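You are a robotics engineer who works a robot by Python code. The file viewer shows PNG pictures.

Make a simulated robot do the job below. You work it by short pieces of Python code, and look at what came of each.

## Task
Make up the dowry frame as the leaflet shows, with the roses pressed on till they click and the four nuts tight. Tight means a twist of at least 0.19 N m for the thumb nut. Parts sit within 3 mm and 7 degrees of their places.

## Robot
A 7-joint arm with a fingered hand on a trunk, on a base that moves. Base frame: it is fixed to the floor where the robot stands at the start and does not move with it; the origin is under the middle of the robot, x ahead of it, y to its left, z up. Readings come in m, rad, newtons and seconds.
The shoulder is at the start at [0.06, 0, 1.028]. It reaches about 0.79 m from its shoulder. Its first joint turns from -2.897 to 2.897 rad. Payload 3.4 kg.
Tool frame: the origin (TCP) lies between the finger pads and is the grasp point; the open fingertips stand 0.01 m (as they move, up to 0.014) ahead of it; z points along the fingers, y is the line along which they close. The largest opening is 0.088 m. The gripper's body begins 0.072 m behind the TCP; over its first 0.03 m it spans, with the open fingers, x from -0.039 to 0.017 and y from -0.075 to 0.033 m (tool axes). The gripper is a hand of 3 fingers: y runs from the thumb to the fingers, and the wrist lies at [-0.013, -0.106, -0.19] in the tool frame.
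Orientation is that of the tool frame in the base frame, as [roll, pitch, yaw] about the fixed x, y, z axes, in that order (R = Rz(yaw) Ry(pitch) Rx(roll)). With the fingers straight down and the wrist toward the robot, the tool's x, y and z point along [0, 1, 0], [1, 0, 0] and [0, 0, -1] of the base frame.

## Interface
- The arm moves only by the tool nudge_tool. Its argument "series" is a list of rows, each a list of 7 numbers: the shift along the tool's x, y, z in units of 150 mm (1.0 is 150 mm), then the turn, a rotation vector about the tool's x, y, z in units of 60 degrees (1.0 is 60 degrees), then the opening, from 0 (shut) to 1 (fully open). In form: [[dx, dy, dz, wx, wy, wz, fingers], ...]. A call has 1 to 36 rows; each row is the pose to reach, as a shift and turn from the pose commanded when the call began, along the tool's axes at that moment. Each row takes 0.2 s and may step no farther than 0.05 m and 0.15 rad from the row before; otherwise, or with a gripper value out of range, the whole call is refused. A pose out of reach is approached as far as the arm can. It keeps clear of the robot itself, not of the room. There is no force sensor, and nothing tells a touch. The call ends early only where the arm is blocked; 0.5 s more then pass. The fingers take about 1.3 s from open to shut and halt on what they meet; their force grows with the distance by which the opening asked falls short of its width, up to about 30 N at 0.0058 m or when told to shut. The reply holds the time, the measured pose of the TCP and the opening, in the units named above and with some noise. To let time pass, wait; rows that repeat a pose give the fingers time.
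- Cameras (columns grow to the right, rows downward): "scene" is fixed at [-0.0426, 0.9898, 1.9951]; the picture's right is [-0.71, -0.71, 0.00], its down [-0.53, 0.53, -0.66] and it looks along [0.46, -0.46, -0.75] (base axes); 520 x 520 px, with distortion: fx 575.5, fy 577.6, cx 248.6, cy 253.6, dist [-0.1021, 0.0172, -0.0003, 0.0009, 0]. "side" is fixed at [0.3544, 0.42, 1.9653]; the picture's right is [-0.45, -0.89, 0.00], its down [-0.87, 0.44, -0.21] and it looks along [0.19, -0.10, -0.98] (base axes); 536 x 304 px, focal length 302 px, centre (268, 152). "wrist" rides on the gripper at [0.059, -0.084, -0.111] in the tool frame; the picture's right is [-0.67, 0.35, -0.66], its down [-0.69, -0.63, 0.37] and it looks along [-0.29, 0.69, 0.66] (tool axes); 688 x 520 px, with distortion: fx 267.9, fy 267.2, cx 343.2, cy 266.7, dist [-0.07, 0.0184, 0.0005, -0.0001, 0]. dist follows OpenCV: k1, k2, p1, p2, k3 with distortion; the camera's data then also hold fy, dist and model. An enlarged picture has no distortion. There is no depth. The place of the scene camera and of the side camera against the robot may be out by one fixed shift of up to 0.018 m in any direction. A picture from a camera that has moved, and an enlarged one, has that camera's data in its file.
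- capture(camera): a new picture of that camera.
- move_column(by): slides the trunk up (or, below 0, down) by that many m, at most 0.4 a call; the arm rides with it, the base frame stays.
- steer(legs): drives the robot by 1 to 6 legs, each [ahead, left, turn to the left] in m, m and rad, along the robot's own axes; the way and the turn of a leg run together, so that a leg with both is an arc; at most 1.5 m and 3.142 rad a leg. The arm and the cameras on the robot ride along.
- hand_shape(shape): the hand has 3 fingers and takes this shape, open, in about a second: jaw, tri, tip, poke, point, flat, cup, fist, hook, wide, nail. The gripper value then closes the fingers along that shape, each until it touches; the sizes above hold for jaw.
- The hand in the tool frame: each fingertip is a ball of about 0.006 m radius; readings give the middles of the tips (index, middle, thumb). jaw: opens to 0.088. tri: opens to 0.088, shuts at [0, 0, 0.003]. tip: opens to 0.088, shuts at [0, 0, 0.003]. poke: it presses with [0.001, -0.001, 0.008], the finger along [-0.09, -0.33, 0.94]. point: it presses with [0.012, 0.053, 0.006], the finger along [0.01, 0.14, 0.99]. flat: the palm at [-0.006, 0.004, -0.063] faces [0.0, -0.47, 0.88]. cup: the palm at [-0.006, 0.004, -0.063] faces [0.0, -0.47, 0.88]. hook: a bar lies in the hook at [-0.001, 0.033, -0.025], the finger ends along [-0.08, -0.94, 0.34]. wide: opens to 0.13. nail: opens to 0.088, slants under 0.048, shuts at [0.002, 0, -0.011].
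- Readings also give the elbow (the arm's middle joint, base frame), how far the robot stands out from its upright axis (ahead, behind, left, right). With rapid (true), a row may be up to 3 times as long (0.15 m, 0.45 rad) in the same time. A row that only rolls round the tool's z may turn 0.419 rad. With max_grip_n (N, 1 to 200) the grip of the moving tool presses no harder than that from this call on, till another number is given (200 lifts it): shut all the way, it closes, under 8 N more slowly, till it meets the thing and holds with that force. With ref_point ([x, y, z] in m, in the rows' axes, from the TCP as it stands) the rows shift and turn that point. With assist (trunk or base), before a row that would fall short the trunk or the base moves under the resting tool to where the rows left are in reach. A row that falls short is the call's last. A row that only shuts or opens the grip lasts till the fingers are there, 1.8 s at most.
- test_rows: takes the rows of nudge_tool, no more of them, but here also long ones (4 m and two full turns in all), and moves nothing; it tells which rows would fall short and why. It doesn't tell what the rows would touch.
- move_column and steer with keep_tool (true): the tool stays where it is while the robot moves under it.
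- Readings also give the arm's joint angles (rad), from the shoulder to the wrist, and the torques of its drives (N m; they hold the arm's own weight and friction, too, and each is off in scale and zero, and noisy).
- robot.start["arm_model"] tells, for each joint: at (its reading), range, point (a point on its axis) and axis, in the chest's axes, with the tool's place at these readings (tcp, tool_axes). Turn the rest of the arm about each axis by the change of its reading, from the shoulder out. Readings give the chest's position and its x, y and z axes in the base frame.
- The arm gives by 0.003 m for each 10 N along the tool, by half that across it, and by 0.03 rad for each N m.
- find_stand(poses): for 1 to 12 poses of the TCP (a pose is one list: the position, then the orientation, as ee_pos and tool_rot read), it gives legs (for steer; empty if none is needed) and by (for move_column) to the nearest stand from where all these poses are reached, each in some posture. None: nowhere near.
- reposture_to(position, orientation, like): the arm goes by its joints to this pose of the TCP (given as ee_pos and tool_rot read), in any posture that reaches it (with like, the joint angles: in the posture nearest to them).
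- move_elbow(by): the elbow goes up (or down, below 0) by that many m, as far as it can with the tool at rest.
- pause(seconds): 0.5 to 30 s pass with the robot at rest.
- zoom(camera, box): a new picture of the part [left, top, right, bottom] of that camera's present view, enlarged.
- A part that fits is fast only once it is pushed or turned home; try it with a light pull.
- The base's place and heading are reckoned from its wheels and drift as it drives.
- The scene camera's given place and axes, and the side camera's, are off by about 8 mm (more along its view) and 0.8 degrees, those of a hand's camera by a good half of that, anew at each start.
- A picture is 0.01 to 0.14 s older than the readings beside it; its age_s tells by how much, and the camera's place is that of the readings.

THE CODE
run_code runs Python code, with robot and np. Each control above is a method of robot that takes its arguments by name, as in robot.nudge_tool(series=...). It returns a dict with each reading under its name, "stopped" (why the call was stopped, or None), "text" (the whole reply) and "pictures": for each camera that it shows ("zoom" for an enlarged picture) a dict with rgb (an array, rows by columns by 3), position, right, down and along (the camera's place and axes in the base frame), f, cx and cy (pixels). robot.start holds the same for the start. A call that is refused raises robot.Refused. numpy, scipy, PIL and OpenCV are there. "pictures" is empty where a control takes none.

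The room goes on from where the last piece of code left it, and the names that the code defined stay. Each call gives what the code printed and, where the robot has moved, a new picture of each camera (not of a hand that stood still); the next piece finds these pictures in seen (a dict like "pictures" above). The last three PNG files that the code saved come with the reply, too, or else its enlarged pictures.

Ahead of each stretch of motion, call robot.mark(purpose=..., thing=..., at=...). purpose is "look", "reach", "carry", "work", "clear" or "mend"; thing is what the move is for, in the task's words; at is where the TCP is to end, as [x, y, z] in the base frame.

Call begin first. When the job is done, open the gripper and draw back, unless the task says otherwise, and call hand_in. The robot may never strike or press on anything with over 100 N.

Request:
begin()

```text
The code runs in /workdir/runs/start0.
t: 0.0
ee_pos: [0.5061, -0.0558, 1.0833]
tool_rot: [3.141, -0.001, 1.572]
finger_gap: 0.0875
shape: jaw
fingertips: [[0.0042, 0.0491, 0.0023], [-0.009, 0.0497, 0.0029], [0.0005, -0.05, 0.0008]]
joint angles: [-0.305, 0.005, -0.506, 1.724, 0.175, 0.785, -0.284]
joint torques: [1.03, -5.94, -0.32, -5.64, 0.14, -0.41, -0.01]
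elbow: [0.0975, -0.002, 1.2889]
trunk travel left (down, up): [-0.501, 0.089]
robot x, y, heading: [-0.0013, 0.0013, 0.006]
stands out: [0.57, 0.245, 0.257, 0.236]
chest position: [-0.0012, 0.0009, 1.0276]
chest axes: [[1.0, 0.0, 0.0004], [0.0, 1.0, -0.0005], [-0.0004, 0.0005, 1.0]]
at 0 s; pictures: scene, wrist, side
```

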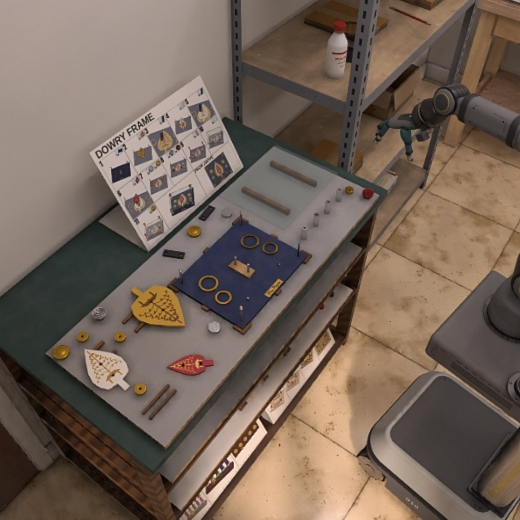

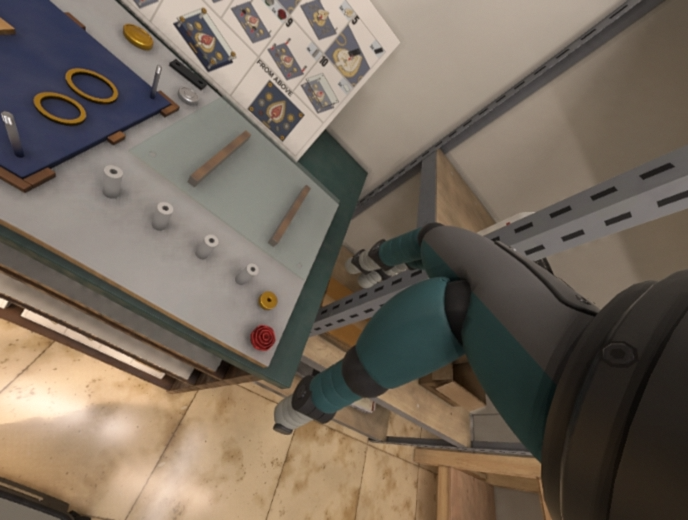

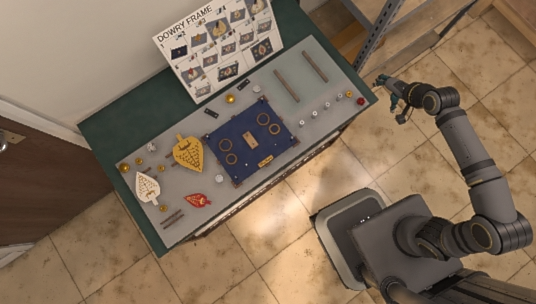

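```python
import numpy as np, cv2
from PIL import Image
print(robot.start.keys())
print(robot.start['arm_model'])
print(robot.start['text'])
def save(rgb,name): Image.fromarray(np.asarray(rgb).astype(np.uint8)).save(name)
r=robot.zoom(camera='scene',box=[85,70,255,255])
print(r['text']); 
z=r['pictures']['zoom']; print({k:v for k,v in z.items() if k!='rgb'}, z['rgb'].shape)
save(z['rgb'],'leaf.png')
```

```text
dict_keys(['stopped', 'text', 't', 'ee_pos', 'tool_rot', 'finger_gap', 'shape', 'fingertips', 'joint angles', 'joint torques', 'elbow', 'trunk travel left (down, up)', 'robot x, y, heading', 'stands out', 'chest position', 'chest axes', 'pictures', 'arm_model'])
{'at': [-0.30456, 0.00506, -0.5058, 1.72369, 0.17383, 0.78487, -0.28362], 'range': [[-2.86234, 2.86234], [-1.46608, 2.05949], [-2.56563, 2.56563], [0.03491, 2.56563], [-2.86234, 2.86234], [-2.00713, 2.00713], [-3.00197, 3.00197]], 'point': [[0.0603, -0.0004, -0.1532], [0.0604, -0.0005, 0.0003], [0.0608, -0.0004, 0.0784], [0.0953, -0.007, 0.2605], [0.1968, -0.0277, 0.2787], [0.4012, -0.0695, 0.2456], [0.4433, -0.0695, 0.1896]], 'axis': [[-0.0004, 0.0005, -1.0], [-0.2999, 0.954, 0.0006], [0.0052, 0.001, 1.0], [0.1999, 0.9798, -0.0021], [0.9676, -0.1977, -0.1571], [0.2236, 0.9599, 0.1689], [0.6015, 0.0004, -0.7988]], 'slides': [False, False, False, False, False, False, False], 'tcp': [0.507, -0.0567, 0.0557], 'tool_axes': [[0.0, 1.0, 0.0005], [1.0, 0.0, -0.0003], [-0.0003, 0.0005, -1.0]]}
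t: 0.0
ee_pos: [0.5061, -0.0558, 1.0833]
tool_rot: [3.141, -0.001, 1.572]
finger_gap: 0.0875
shape: jaw
fingertips: [[0.0042, 0.0491, 0.0023], [-0.009, 0.0497, 0.0029], [0.0005, -0.05, 0.0008]]
joint angles: [-0.305, 0.005, -0.506, 1.724, 0.175, 0.785, -0.284]
joint torques: [1.03, -5.94, -0.32, -5.64, 0.14, -0.41, -0.01]
elbow: [0.0975, -0.002, 1.2889]
trunk travel left (down, up): [-0.501, 0.089]
robot x, y, heading: [-0.0013, 0.0013, 0.006]
stands out: [0.57, 0.245, 0.257, 0.236]
chest position: [-0.0012, 0.0009, 1.0276]
chest axes: [[1.0, 0.0, 0.0004], [0.0, 1.0, -0.0005], [-0.0004, 0.0005, 1.0]]
2.77 times; it has an f, cx and cy of its own
{'position': array([-0.0426,  0.9898,  1.9951]), 'right': array([-0.7067, -0.7075,  0.    ]), 'down': array([-0.5339,  0.5333, -0.6561]), 'along': array([ 0.4642, -0.4637, -0.7546]), 'f': 1593.1, 'cx': 481.9, 'cy': 516.0, 'age_s': 0.046} (520, 520, 3)
at 0 s; pictures: leaf.png
```

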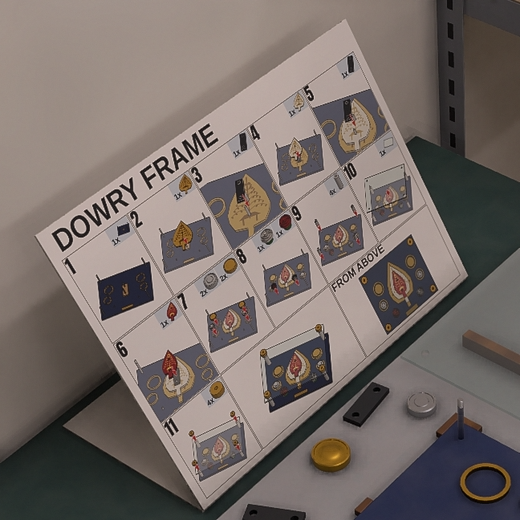

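```python
def zoom(cam,box):
    r=robot.zoom(camera=cam,box=[float(b) for b in box]); return r['pictures']['zoom']
def proj(c,P):
    P=np.atleast_2d(np.array(P,float))-np.array(c['position'])
    x=P@np.array(c['right']);y=P@np.array(c['down']);zz=P@np.array(c['along'])
    x=x/zz;y=y/zz
    if c.get('dist') is not None:
        k1,k2,p1,p2,k3=c['dist']; r2=x*x+y*y; s=1+k1*r2+k2*r2*r2+k3*r2**3
        x,y=x*s+2*p1*x*y+p2*(r2+2*x*x), y*s+p1*(r2+2*y*y)+2*p2*x*y
    return np.stack([c['f']*x+c['cx'],c.get('fy',c['f'])*y+c['cy']],-1)
def ray(c,u,v):
    if c.get('dist') is not None:
        K=np.array([[c['f'],0,c['cx']],[0,c.get('fy',c['f']),c['cy']],[0,0,1]])
        x,y=cv2.undistortPointsIter(np.array([[[u,v]]],float),K,np.array(c['dist'],float),None,None,(cv2.TERM_CRITERIA_COUNT|cv2.TERM_CRITERIA_EPS,100,1e-9))[0,0]
    else:
        x=(u-c['cx'])/c['f'];y=(v-c['cy'])/c['f']
    d=x*np.array(c['right'])+y*np.array(c['down'])+np.array(c['along'])
    return np.array(c['position'],float),d/np.linalg.norm(d)
def onz(c,u,v,z):
    o,d=ray(c,u,v); return o+d*(z-o[2])/d[2]
def tri(obs):
    A=np.zeros((3,3));b=np.zeros(3);L=[]
    for c,u,v in obs:
        o,d=ray(c,u,v);M=np.eye(3)-np.outer(d,d);A+=M;b+=M@o;L.append((M,o))
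    p=np.linalg.solve(A,b); return p,[float(np.linalg.norm(M@(p-o))) for M,o in L]
for k,c in robot.start['pictures'].items(): print(k,{a:b for a,b in c.items() if a!='rgb'})
S0=robot.start['pictures']
zs=[zoom('scene',b) for b in ([95,140,181,226],[150,85,236,171],[140,140,226,226])]
for i,z in enumerate(zs): save(cv2.resize(z['rgb'],None,fx=2,fy=2,interpolation=cv2.INTER_CUBIC),f'l{i}.png')
```

```text
scene {'position': array([-0.0426,  0.9898,  1.9951]), 'right': array([-0.7067, -0.7075,  0.    ]), 'down': array([-0.5339,  0.5333, -0.6561]), 'along': array([ 0.4642, -0.4637, -0.7546]), 'f': 575.5, 'cx': 248.6, 'cy': 253.6, 'fy': 577.6, 'dist': array([-0.1021,  0.0172, -0.0003,  0.0009,  0.    ]), 'model': 'radial', 'age_s': 0.046}
wrist {'position': array([0.4222, 0.0037, 1.1933]), 'right': array([ 0.3483, -0.6698,  0.6558]), 'down': array([-0.6298, -0.6854, -0.3656]), 'along': array([ 0.6944, -0.2857, -0.6605]), 'f': 267.9, 'cx': 343.2, 'cy': 266.7, 'fy': 267.2, 'dist': array([-0.07  ,  0.0184,  0.0005, -0.0001,  0.    ]), 'model': 'radial', 'age_s': 0.05}
side {'position': array([0.3544, 0.42  , 1.9653]), 'right': array([-0.4467, -0.8947,  0.    ]), 'down': array([-0.8741,  0.4364, -0.2132]), 'along': array([ 0.1908, -0.0953, -0.977 ]), 'f': 301.5, 'cx': 268.0, 'cy': 152.0, 'age_s': 0.041}
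at 0 s; pictures: l0.png, l1.png, l2.png
```

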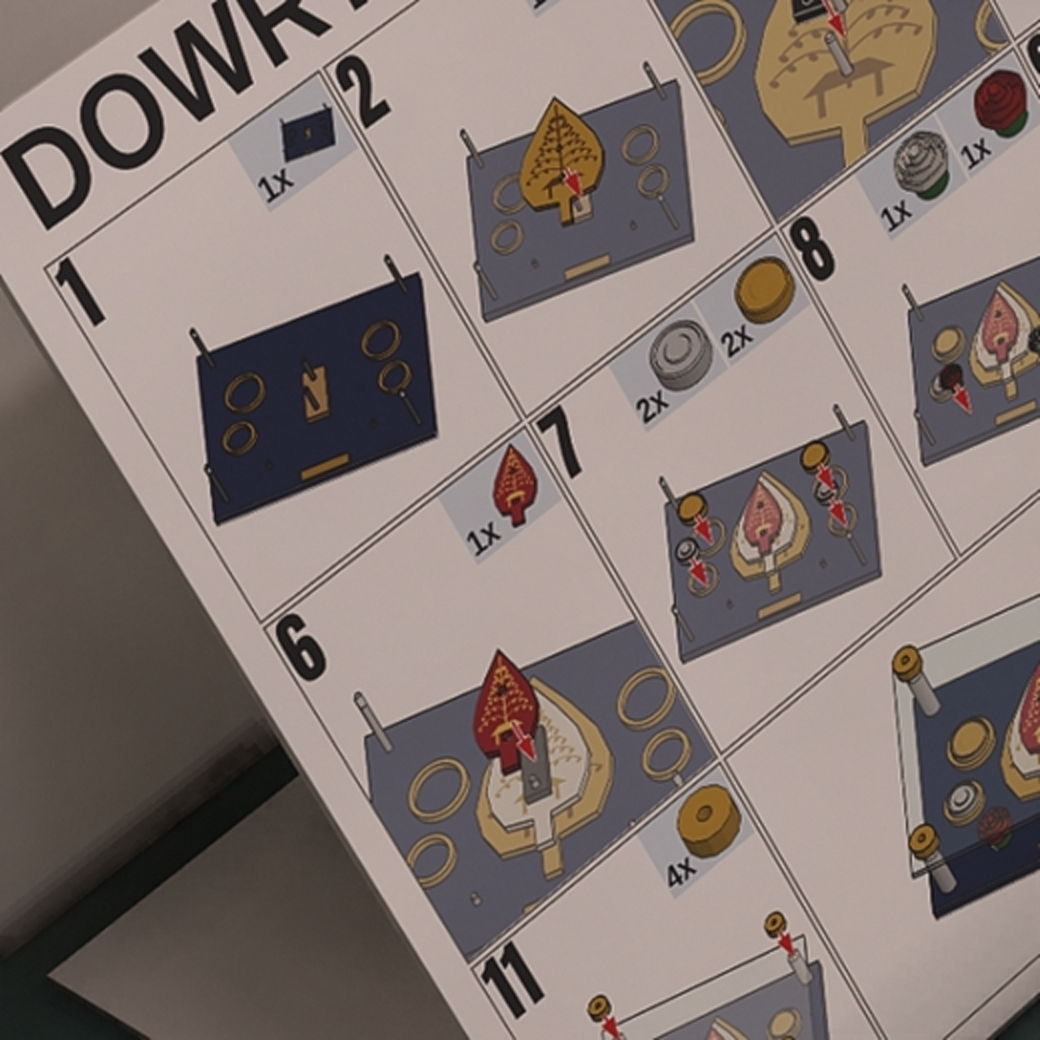

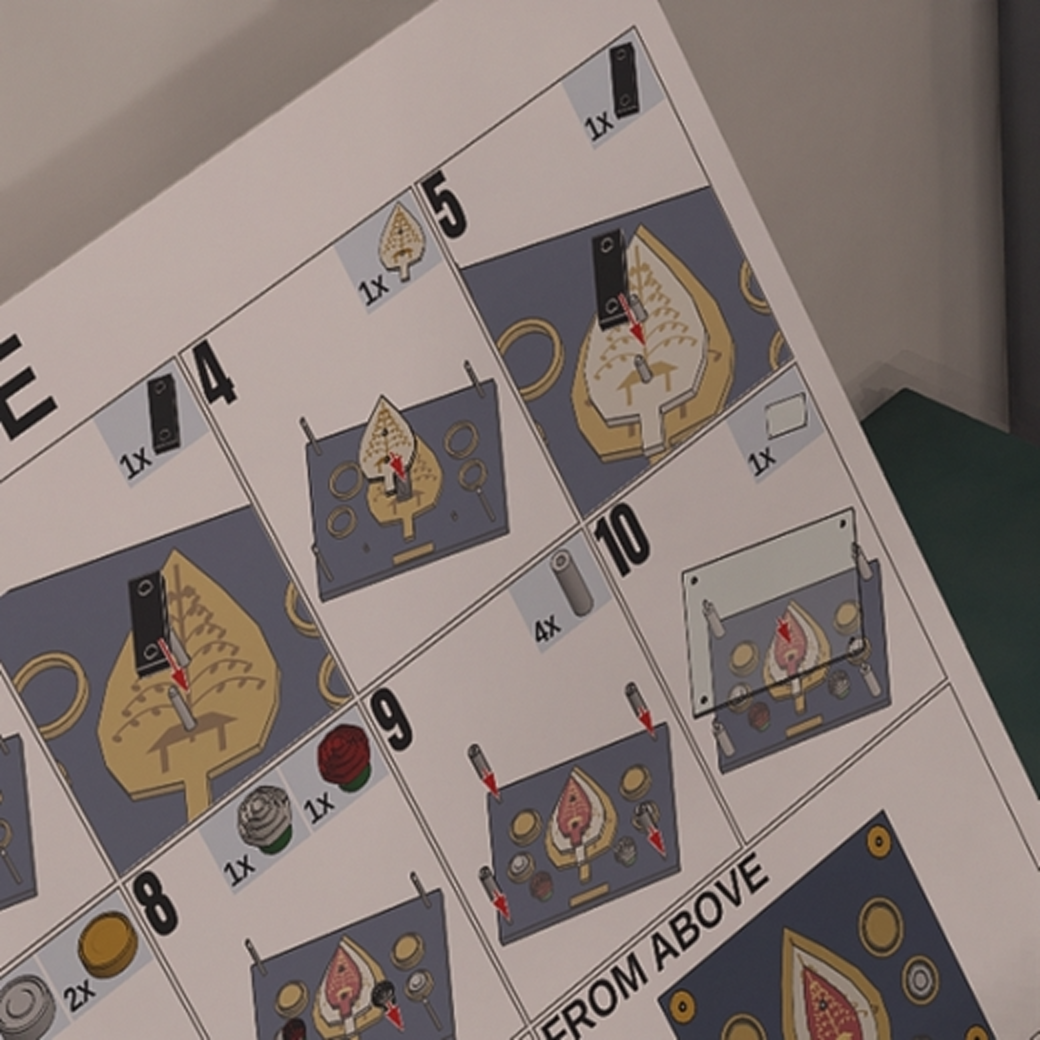

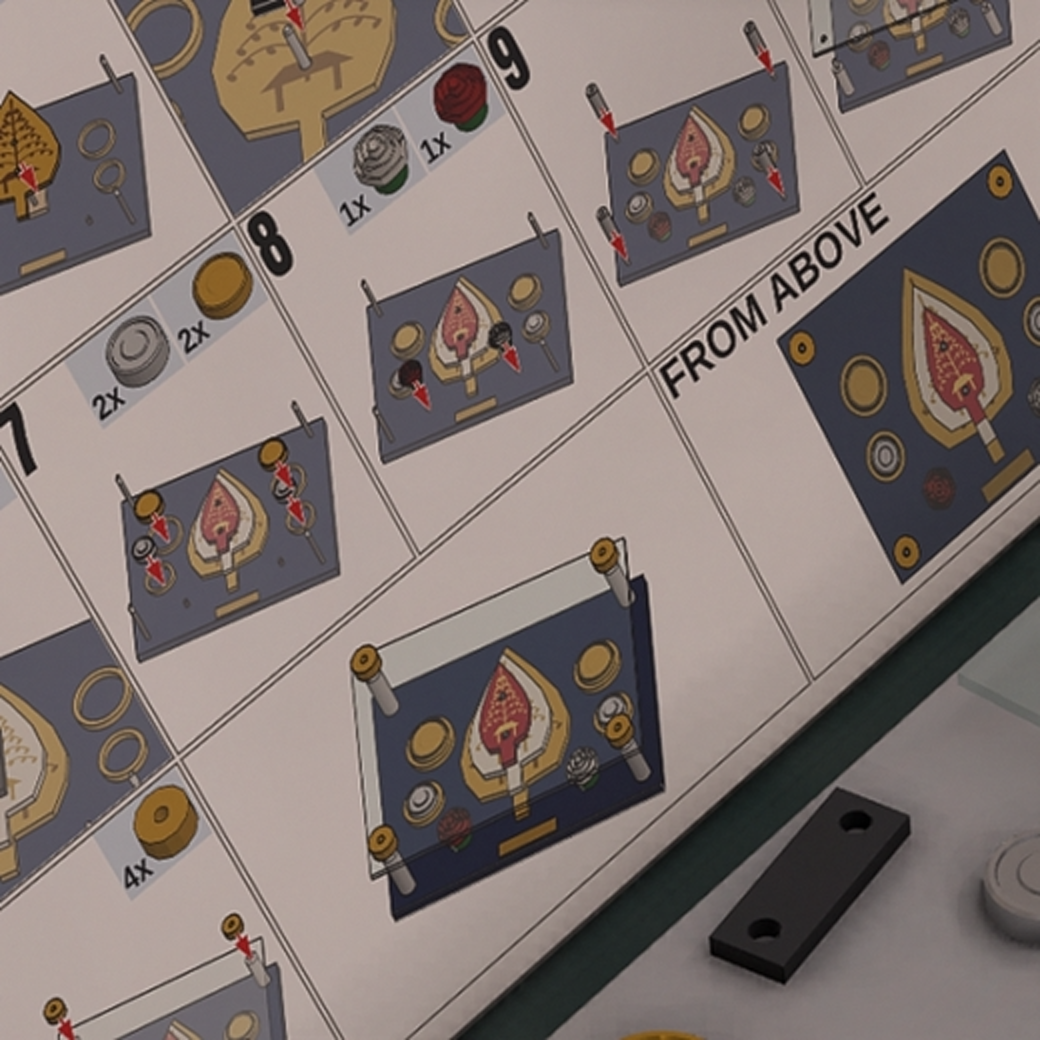

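```python
zA=zoom('scene',[160,205,320,345]); zB=zoom('scene',[40,270,230,430]); zC=zoom('scene',[215,135,385,260])
for n,z in zip('ABC',(zA,zB,zC)): save(cv2.resize(z['rgb'],None,fx=2,fy=2,interpolation=cv2.INTER_CUBIC),f'z{n}.png'); print(z['rgb'].shape,z['f'],z['cx'],z['cy'])
```

```text
(520, 520, 3) 1861.3 288.2 190.4
(520, 520, 3) 1532.8 569.6 -1.7
(520, 520, 3) 1745.9 102.3 431.1
at 0 s; pictures: zA.png, zB.png, zC.png
```

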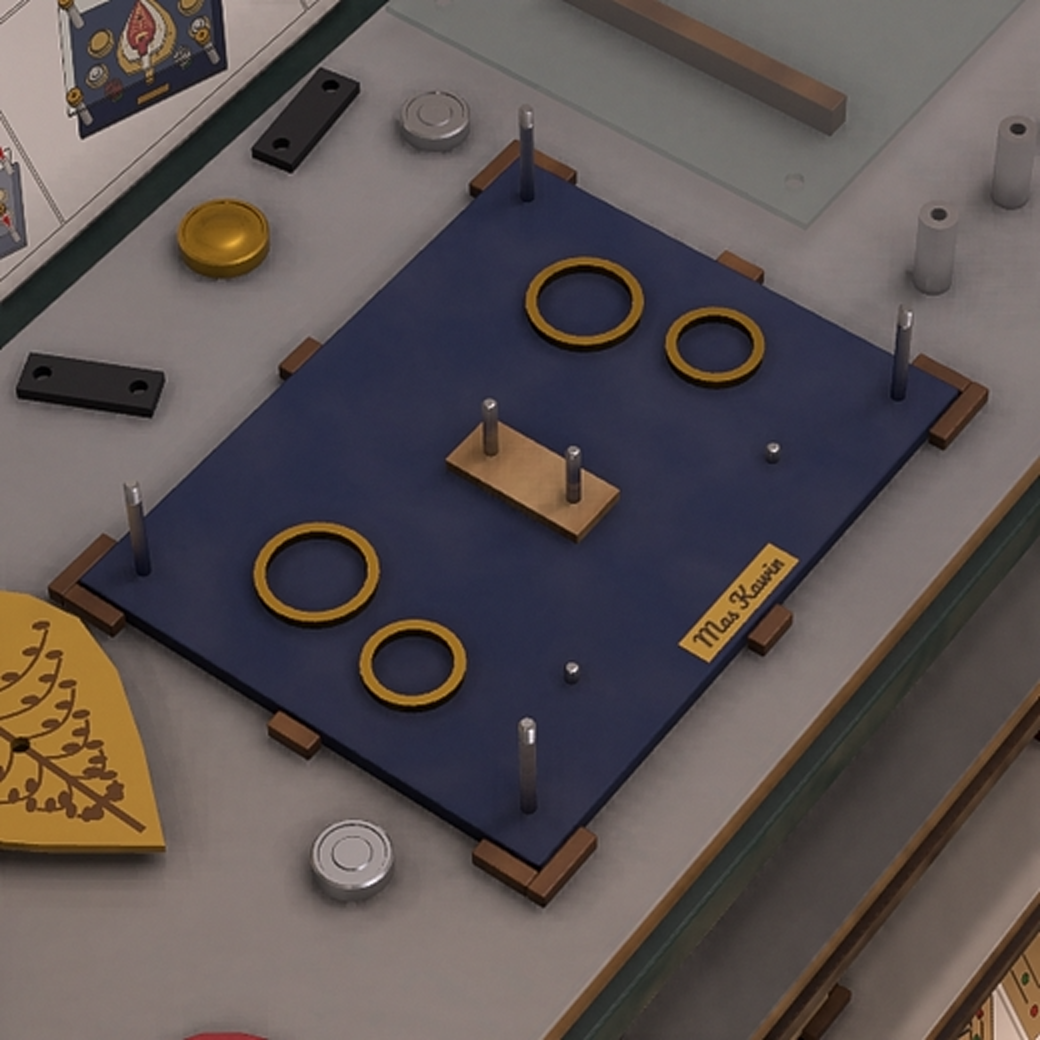

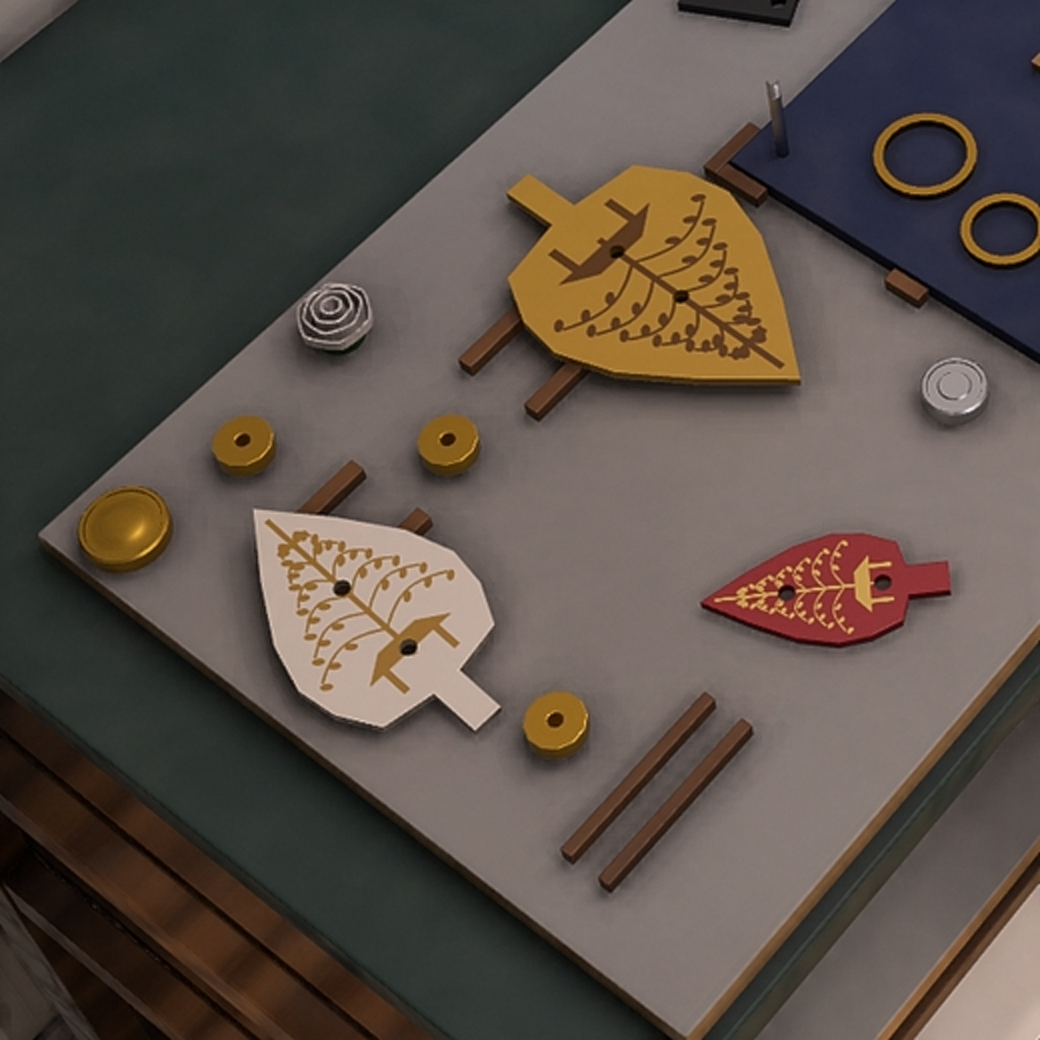

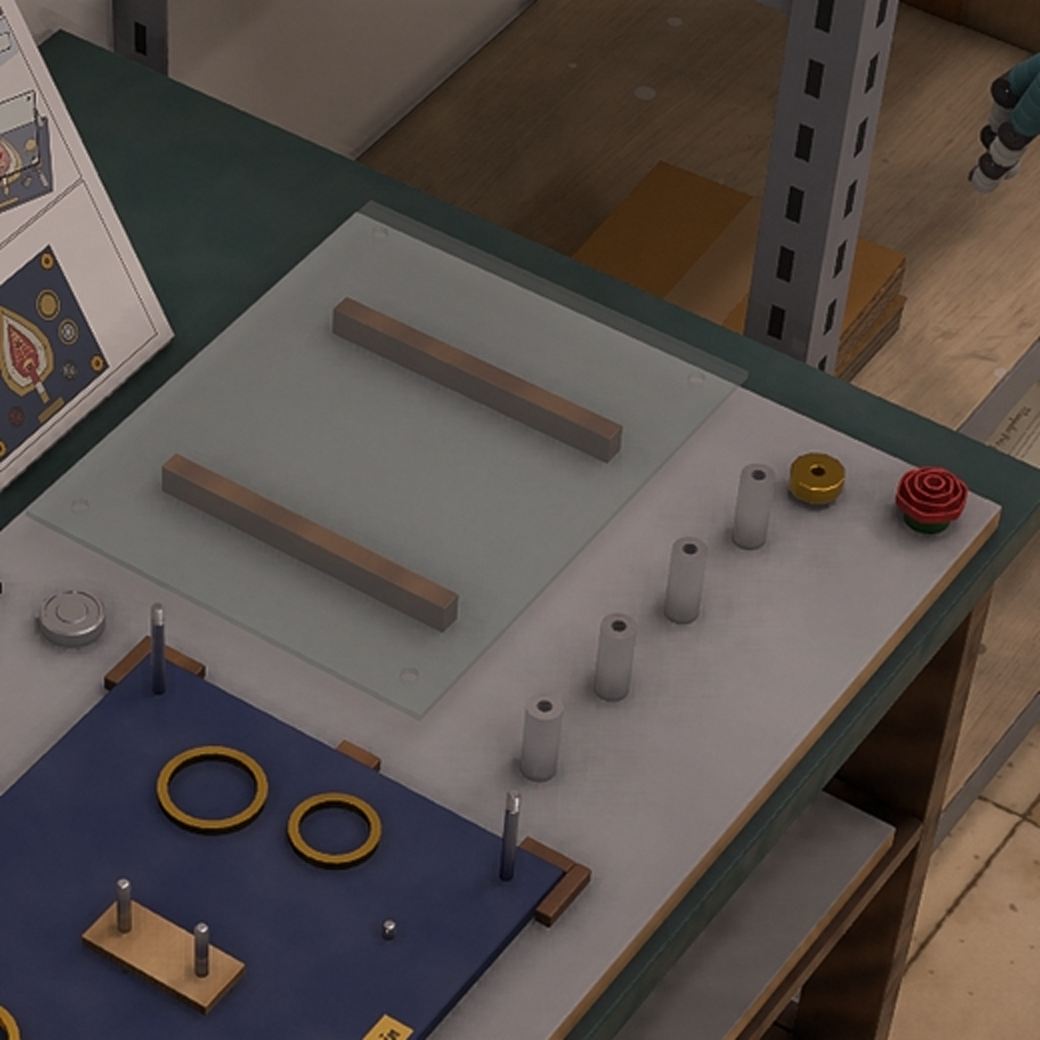

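```python
sA=zoom('side',[190,85,310,195]); sB=zoom('side',[110,120,230,235]); sC=zoom('side',[255,30,375,140])
for n,z in zip('ABC',(sA,sB,sC)): save(cv2.resize(z['rgb'],None,fx=2,fy=2,interpolation=cv2.INTER_CUBIC),f's{n}.png'); print(z['rgb'].shape,z['f'],z['cx'],z['cy'])
```

```text
(304, 536, 3) 833.1 317.7 185.2
(304, 536, 3) 796.9 527.1 84.6
(304, 536, 3) 833.1 138.1 337.2
at 0 s; pictures: sA.png, sB.png, sC.png
```

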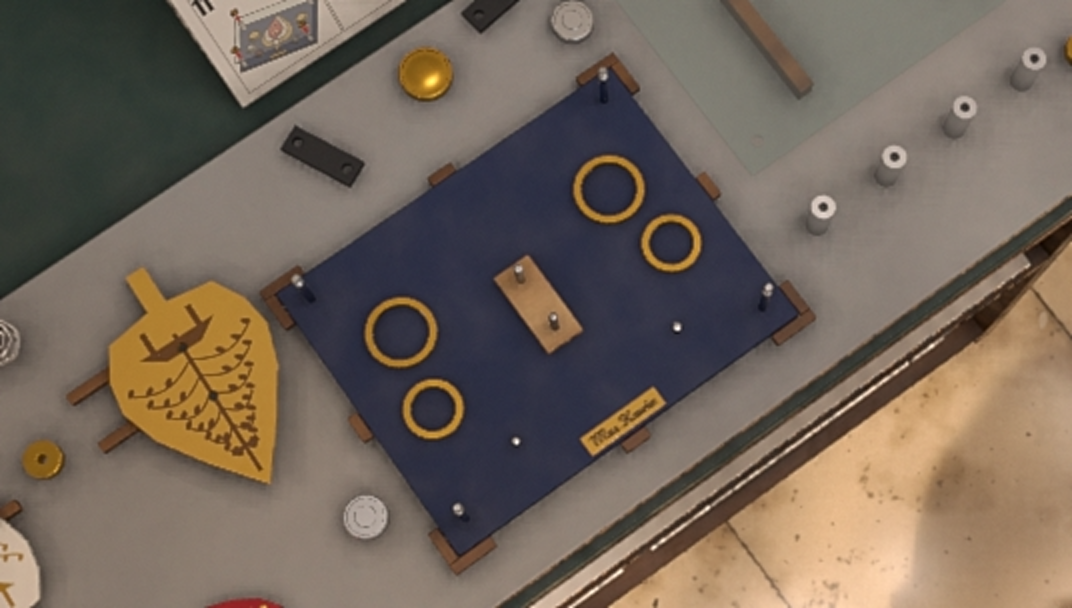

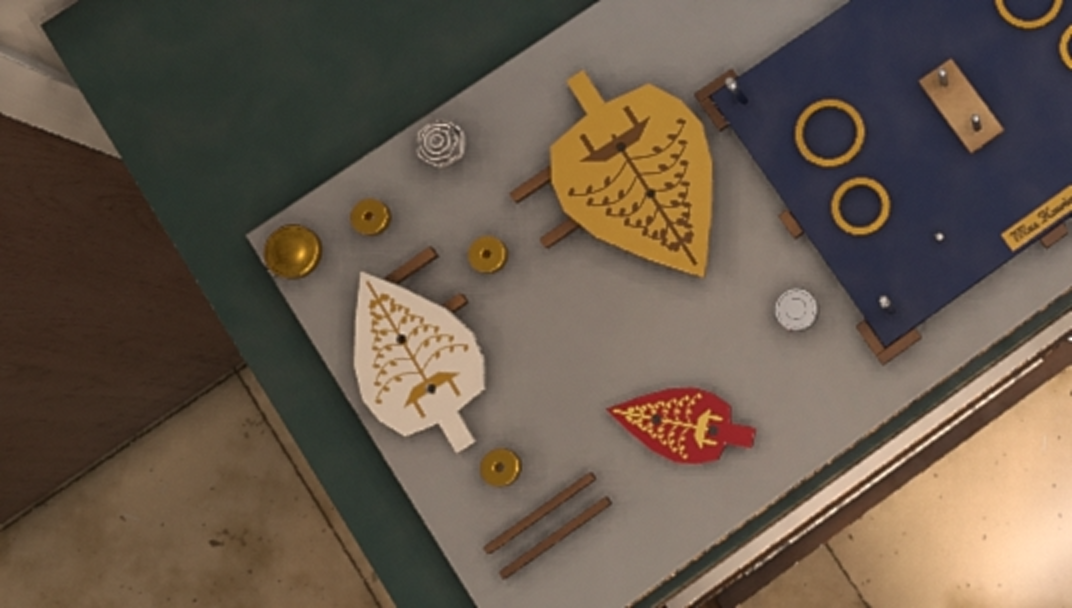

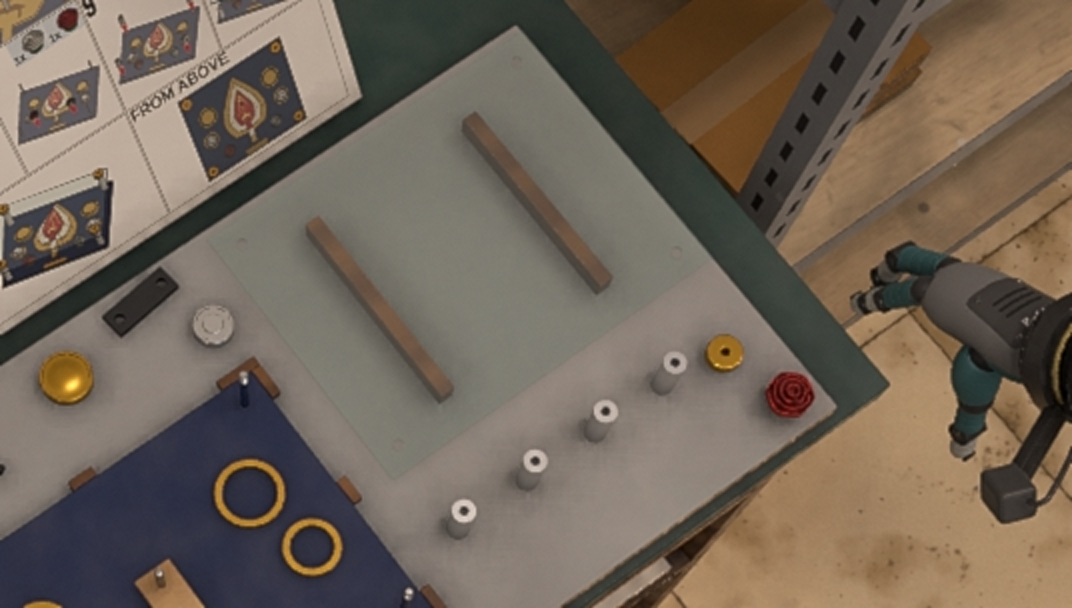

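```python
def T2(c1,p1,c2,p2,s=2): return tri([(c1,p1[0]/s,p1[1]/s),(c2,p2[0]/s,p2[1]/s)])
pts={
'postFR_top':(zA,(526,110),sA,(603,73)),'postFR_bot':(zA,(528,197),sA,(604,98)),
'postNR_top':(zA,(906,311),sA,(768,289)),'postNR_bot':(zA,(899,396),sA,(762,307)),
'postFL_top':(zA,(132,488),sA,(297,281)),'postFL_bot':(zA,(143,571),sA,(310,298)),
'postNL_top':(zA,(527,723),sA,(458,509)),'postNL_bot':(zA,(528,808),sA,(463,517)),
'pinF_top':(zA,(489,403),sA,(519,270)),'pinN_top':(zA,(573,451),sA,(553,317)),
'studR':(zA,(773,448),sA,(677,326)),'studL':(zA,(572,667),sA,(516,440)),
'ringBR':(zA,(585,301),sA,(609,189)),'ringSR':(zA,(715,345),sA,(671,242)),
'ringBL':(zA,(316,572),sA,(401,332)),'ringSL':(zA,(413,662),sA,(433,408)),
'gold1':(zA,(224,232),sA,(426,73)),'silv1':(zA,(435,113),sA,(572,19)),'silv2':(zA,(351,852),sA,(365,517)),
'sp1a':(zA,(42,372),sA,(298,143)),'sp1b':(zA,(139,386),sA,(348,169)),
'sp2a':(zA,(281,143),sC,(122,318)),'sp2b':(zA,(330,86),sC,(161,285)),
'gl_h1':(zB,(617,251),sB,(621,146)),'gl_h2':(zB,(681,296),sB,(651,193)),'gl_tip':(zB,(800,380),sB,(704,277)),'gl_stem':(zB,(518,184),sB,(577,75)),
'wl_h1':(zB,(408,647),sB,(432,388)),'wl_h2':(zB,(342,587),sB,(401,339)),'wl_tip':(zB,(254,509),sB,(361,272)),'wl_stem':(zB,(489,719),sB,(466,447)),
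'rl_h1':(zB,(883,581),sB,(714,431)),'rl_h2':(zB,(787,592),sB,(656,420)),'rl_tip':(zB,(701,603),sB,(608,410)),'rl_stem':(zB,(949,577),sB,(755,438)),
'gold2':(zB,(125,522),sB,(292,251)),'nut1':(zB,(242,439),sB,(368,215)),'nut2':(zB,(447,439),sB,(486,254)),'nut3':(zB,(555,719),sB,(499,467)),
'roseS':(zB,(331,304),sB,(437,141)),
'nut4':(zC,(818,471),sC,(725,352)),'roseR':(zC,(934,481),sC,(793,393)),
't1':(zC,(544,706),sC,(464,511)),'t2':(zC,(619,625),sC,(535,461)),'t3':(zC,(690,548),sC,(605,411)),'t4':(zC,(758,474),sC,(675,362)),
'gh_NL':(zC,(409,675),sC,(398,443)),'gh_NR':(zC,(696,379),sC,(677,252)),'gh_FR':(zC,(380,232),sC,(517,61)),'gh_FL':(zC,(80,505),sC,(242,241)),
'mat_NR':(zC,(999,508),sC,(835,405)),'mat_FL':(zB,(39,536),sB,(247,236)),
}
P0={}
for k,v in pts.items():
    p,e=T2(*v);P0[k]=p;print(k,p.round(4),np.round(e,4))
```

```text
postFR_top [0.7436 0.2431 0.9205] [0.0071 0.0071]
postFR_bot [0.7464 0.2413 0.8661] [0.008 0.008]
postNR_top [0.5638 0.2116 0.913 ] [0.0073 0.0073]
postNR_bot [0.5645 0.2107 0.8609] [0.0079 0.0079]
postFL_top [0.7055 0.4853 0.9181] [0.0057 0.0057]
postFL_bot [0.7075 0.4852 0.8663] [0.0065 0.0065]
postNL_top [0.5247 0.4553 0.9154] [0.0054 0.0054]
postNL_bot [0.5262 0.4559 0.8618] [0.0067 0.0067]
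pinF_top [0.6526 0.3515 0.9001] [0.006 0.006]
pinN_top [0.6136 0.345  0.8985] [0.0065 0.0065]
studR [0.5778 0.27   0.8672] [0.0071 0.0071]
studL [0.5564 0.4022 0.8683] [0.0062 0.0062]
ringBR [0.6845 0.2685 0.8699] [0.0073 0.0073]
ringSR [0.6321 0.2468 0.867 ] [0.0076 0.0076]
ringBL [0.6577 0.4398 0.8692] [0.0061 0.0061]
ringSL [0.6009 0.4426 0.8679] [0.0063 0.0063]
gold1 [0.8186 0.3457 0.8688] [0.0068 0.0068]
silv1 [0.8086 0.2358 0.8684] [0.0079 0.0079]
silv2 [0.5561 0.5147 0.8632] [0.0054 0.0054]
sp1a [0.813  0.4474 0.8669] [0.006 0.006]
sp1b [0.7806 0.4241 0.8656] [0.0061 0.0061]
sp2a [0.8433 0.2918 0.8651] [0.0066 0.0066]
sp2b [0.8513 0.2565 0.8692] [0.0071 0.0071]
gl_h1 [0.7149 0.5761 0.8694] [0.0057 0.0057]
gl_h2 [0.6751 0.571  0.8684] [0.0053 0.0053]
gl_tip [0.6045 0.562  0.8659] [0.0054 0.0054]
gl_stem [0.7773 0.584  0.869 ] [0.0052 0.0052]
wl_h1 [0.6195 0.7613 0.863 ] [0.0041 0.0041]
wl_h2 [0.6582 0.7656 0.8698] [0.0044 0.0044]
wl_tip [0.7118 0.7712 0.8761] [0.0045 0.0045]
wl_stem [0.5725 0.7567 0.8579] [0.0045 0.0045]
rl_h1 [0.5065 0.6004 0.858 ] [0.0046 0.0046]
rl_h2 [0.5308 0.6328 0.8589] [0.0048 0.0048]
rl_tip [0.553  0.6606 0.8564] [0.004 0.004]
rl_stem [0.4902 0.5779 0.8536] [0.0046 0.0046]
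gold2 [0.7502 0.8117 0.8678] [0.004 0.004]
nut1 [0.7487 0.7538 0.8708] [0.0047 0.0047]
nut2 [0.6867 0.6909 0.8696] [0.0047 0.0047]
nut3 [0.5487 0.7394 0.8663] [0.0042 0.0042]
roseS [0.7721 0.6881 0.8823] [0.0047 0.0047]
nut4 [ 0.6287 -0.0802  0.8644] [0.0092 0.0092]
roseR [ 0.5787 -0.1022  0.8757] [0.0088 0.0088]
t1 [0.6017 0.1478 0.8923] [0.0077 0.0077]
t2 [0.6109 0.088  0.8933] [0.0082 0.0082]
t3 [0.6209 0.0277 0.8927] [0.0087 0.0087]
t4 [ 0.6309 -0.0332  0.8919] [0.0089 0.0089]
gh_NL [0.6698 0.1603 0.8718] [0.0083 0.0083]
gh_NR [ 0.7082 -0.0844  0.8707] [0.0092 0.0092]
gh_FR [ 0.886  -0.0491  0.8815] [0.0097 0.0097]
gh_FL [0.8507 0.1911 0.8774] [0.0087 0.0087]
mat_NR [ 0.5638 -0.1408  0.8426] [0.0096 0.0096]
mat_FL [0.778  0.8399 0.8572] [0.0043 0.0043]
at 0 s; pictures: none, as the robot has not moved
```

```python
SZ={'scene':(520,520),'side':(536,304),'wrist':(688,520)}
def zoom_at(cam,u,v,k=6):
    W,H=SZ[cam]; w=W/k;h=H/k
    u=min(max(u,w/2),W-w/2); v=min(max(v,h/2),H-h/2)
    return zoom(cam,[u-w/2,v-h/2,u+w/2,v+h/2])
def zoom_pt(cam,P,k=6,c=None):
    c=c or S0[cam]; u,v=proj(c,P)[0]; return zoom_at(cam,u,v,k)
def up(rgb,s=2): return cv2.resize(np.asarray(rgb),None,fx=s,fy=s,interpolation=cv2.INTER_CUBIC)
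a=zoom_pt('scene',(P0['pinN_top']+P0['postNL_top'])/2); b=zoom_pt('scene',(P0['wl_h1']+P0['wl_h2'])/2); c=zoom_pt('scene',P0['gl_h2'])
save(up(a['rgb']),'a.png');save(up(b['rgb']),'b.png');save(up(c['rgb']),'c.png')
print(a['f'])
```

```text
3442.3
at 0 s; pictures: a.png, b.png, c.png
```

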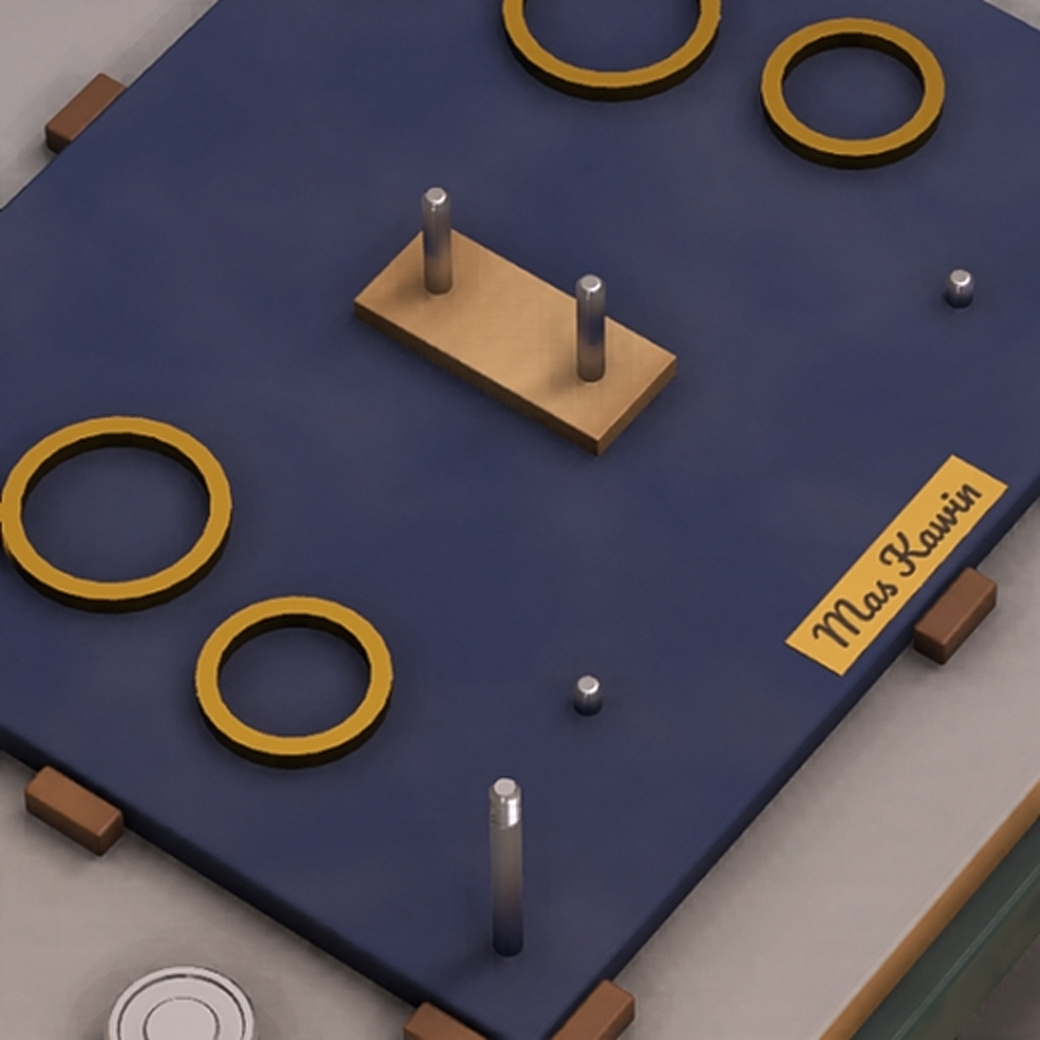

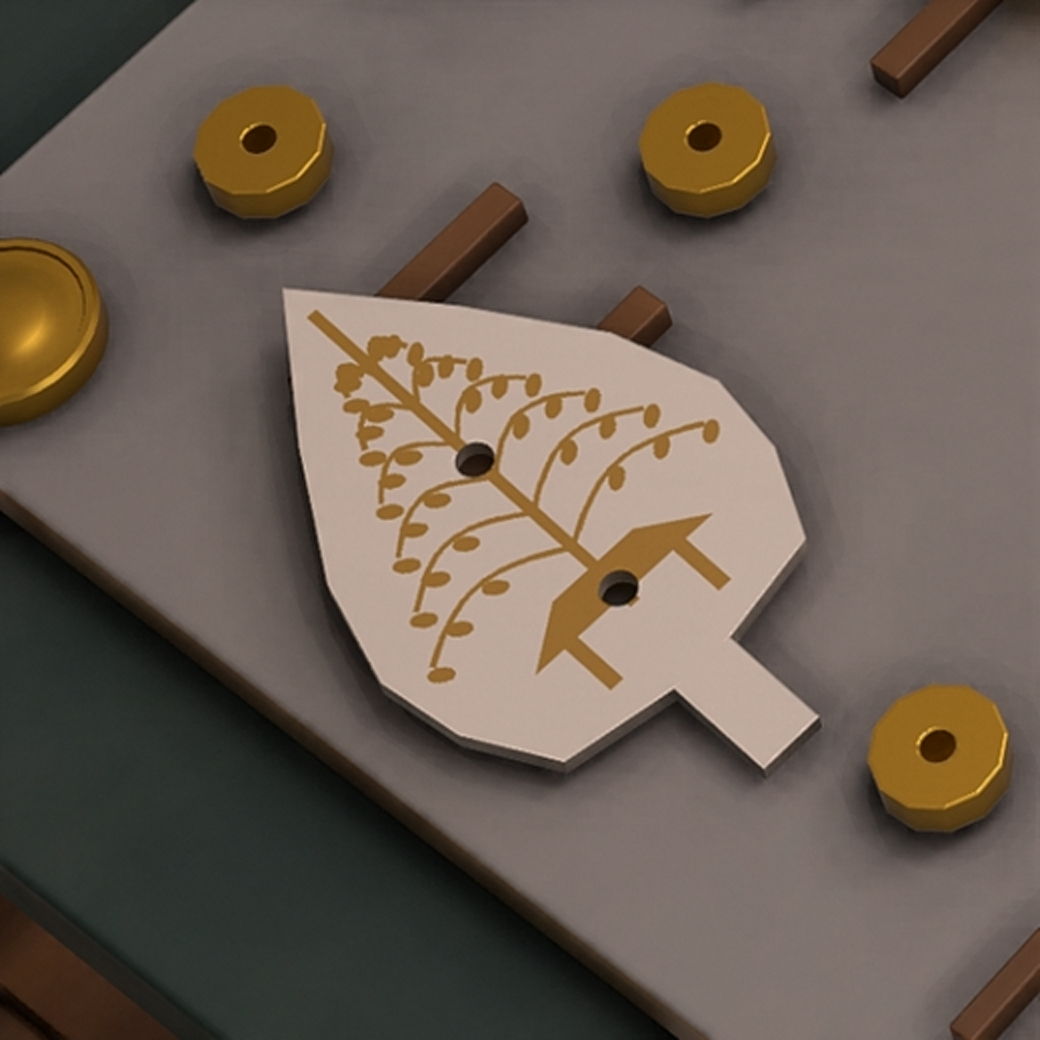

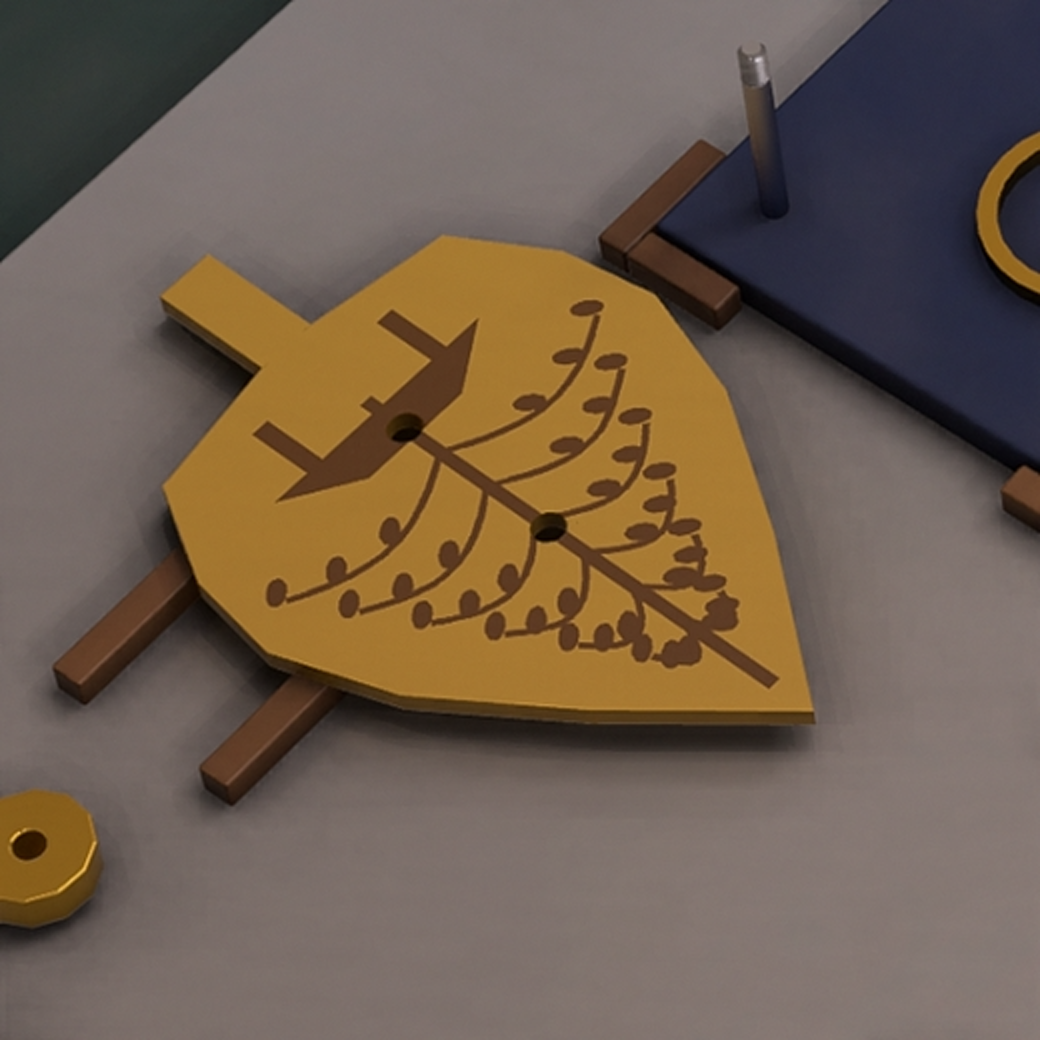

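```python
wA=zoom('wrist',[0,0,229,200]); wB=zoom('wrist',[90,150,350,360]); 
save(up(wA['rgb']),'a.png');save(up(wB['rgb']),'b.png')
print({k:v for k,v in wA.items() if k!='rgb'})
print({k:v for k,v in wB.items() if k!='rgb'})
hz=zoom_pt('scene',[0.5061, -0.0558, 1.0833]); hs=zoom_pt('side',[0.5061, -0.0558, 1.0833])
im=np.zeros((1040+608,1072,3),np.uint8); im[:1040,:1040]=up(hz['rgb']); im[1040:]=up(hs['rgb']); save(im,'c.png')
```

```text
{'position': array([0.4222, 0.0037, 1.1933]), 'right': array([ 0.3483, -0.6698,  0.6558]), 'down': array([-0.6298, -0.6854, -0.3656]), 'along': array([ 0.6944, -0.2857, -0.6605]), 'f': 631.3, 'cx': 905.7, 'cy': 676.3, 'age_s': 0.05}
{'position': array([0.4222, 0.0037, 1.1933]), 'right': array([ 0.3483, -0.6698,  0.6558]), 'down': array([-0.6298, -0.6854, -0.3656]), 'along': array([ 0.6944, -0.2857, -0.6605]), 'f': 619.0, 'cx': 646.5, 'cy': 287.5, 'age_s': 0.05}
at 0 s; pictures: a.png, b.png, c.png
```

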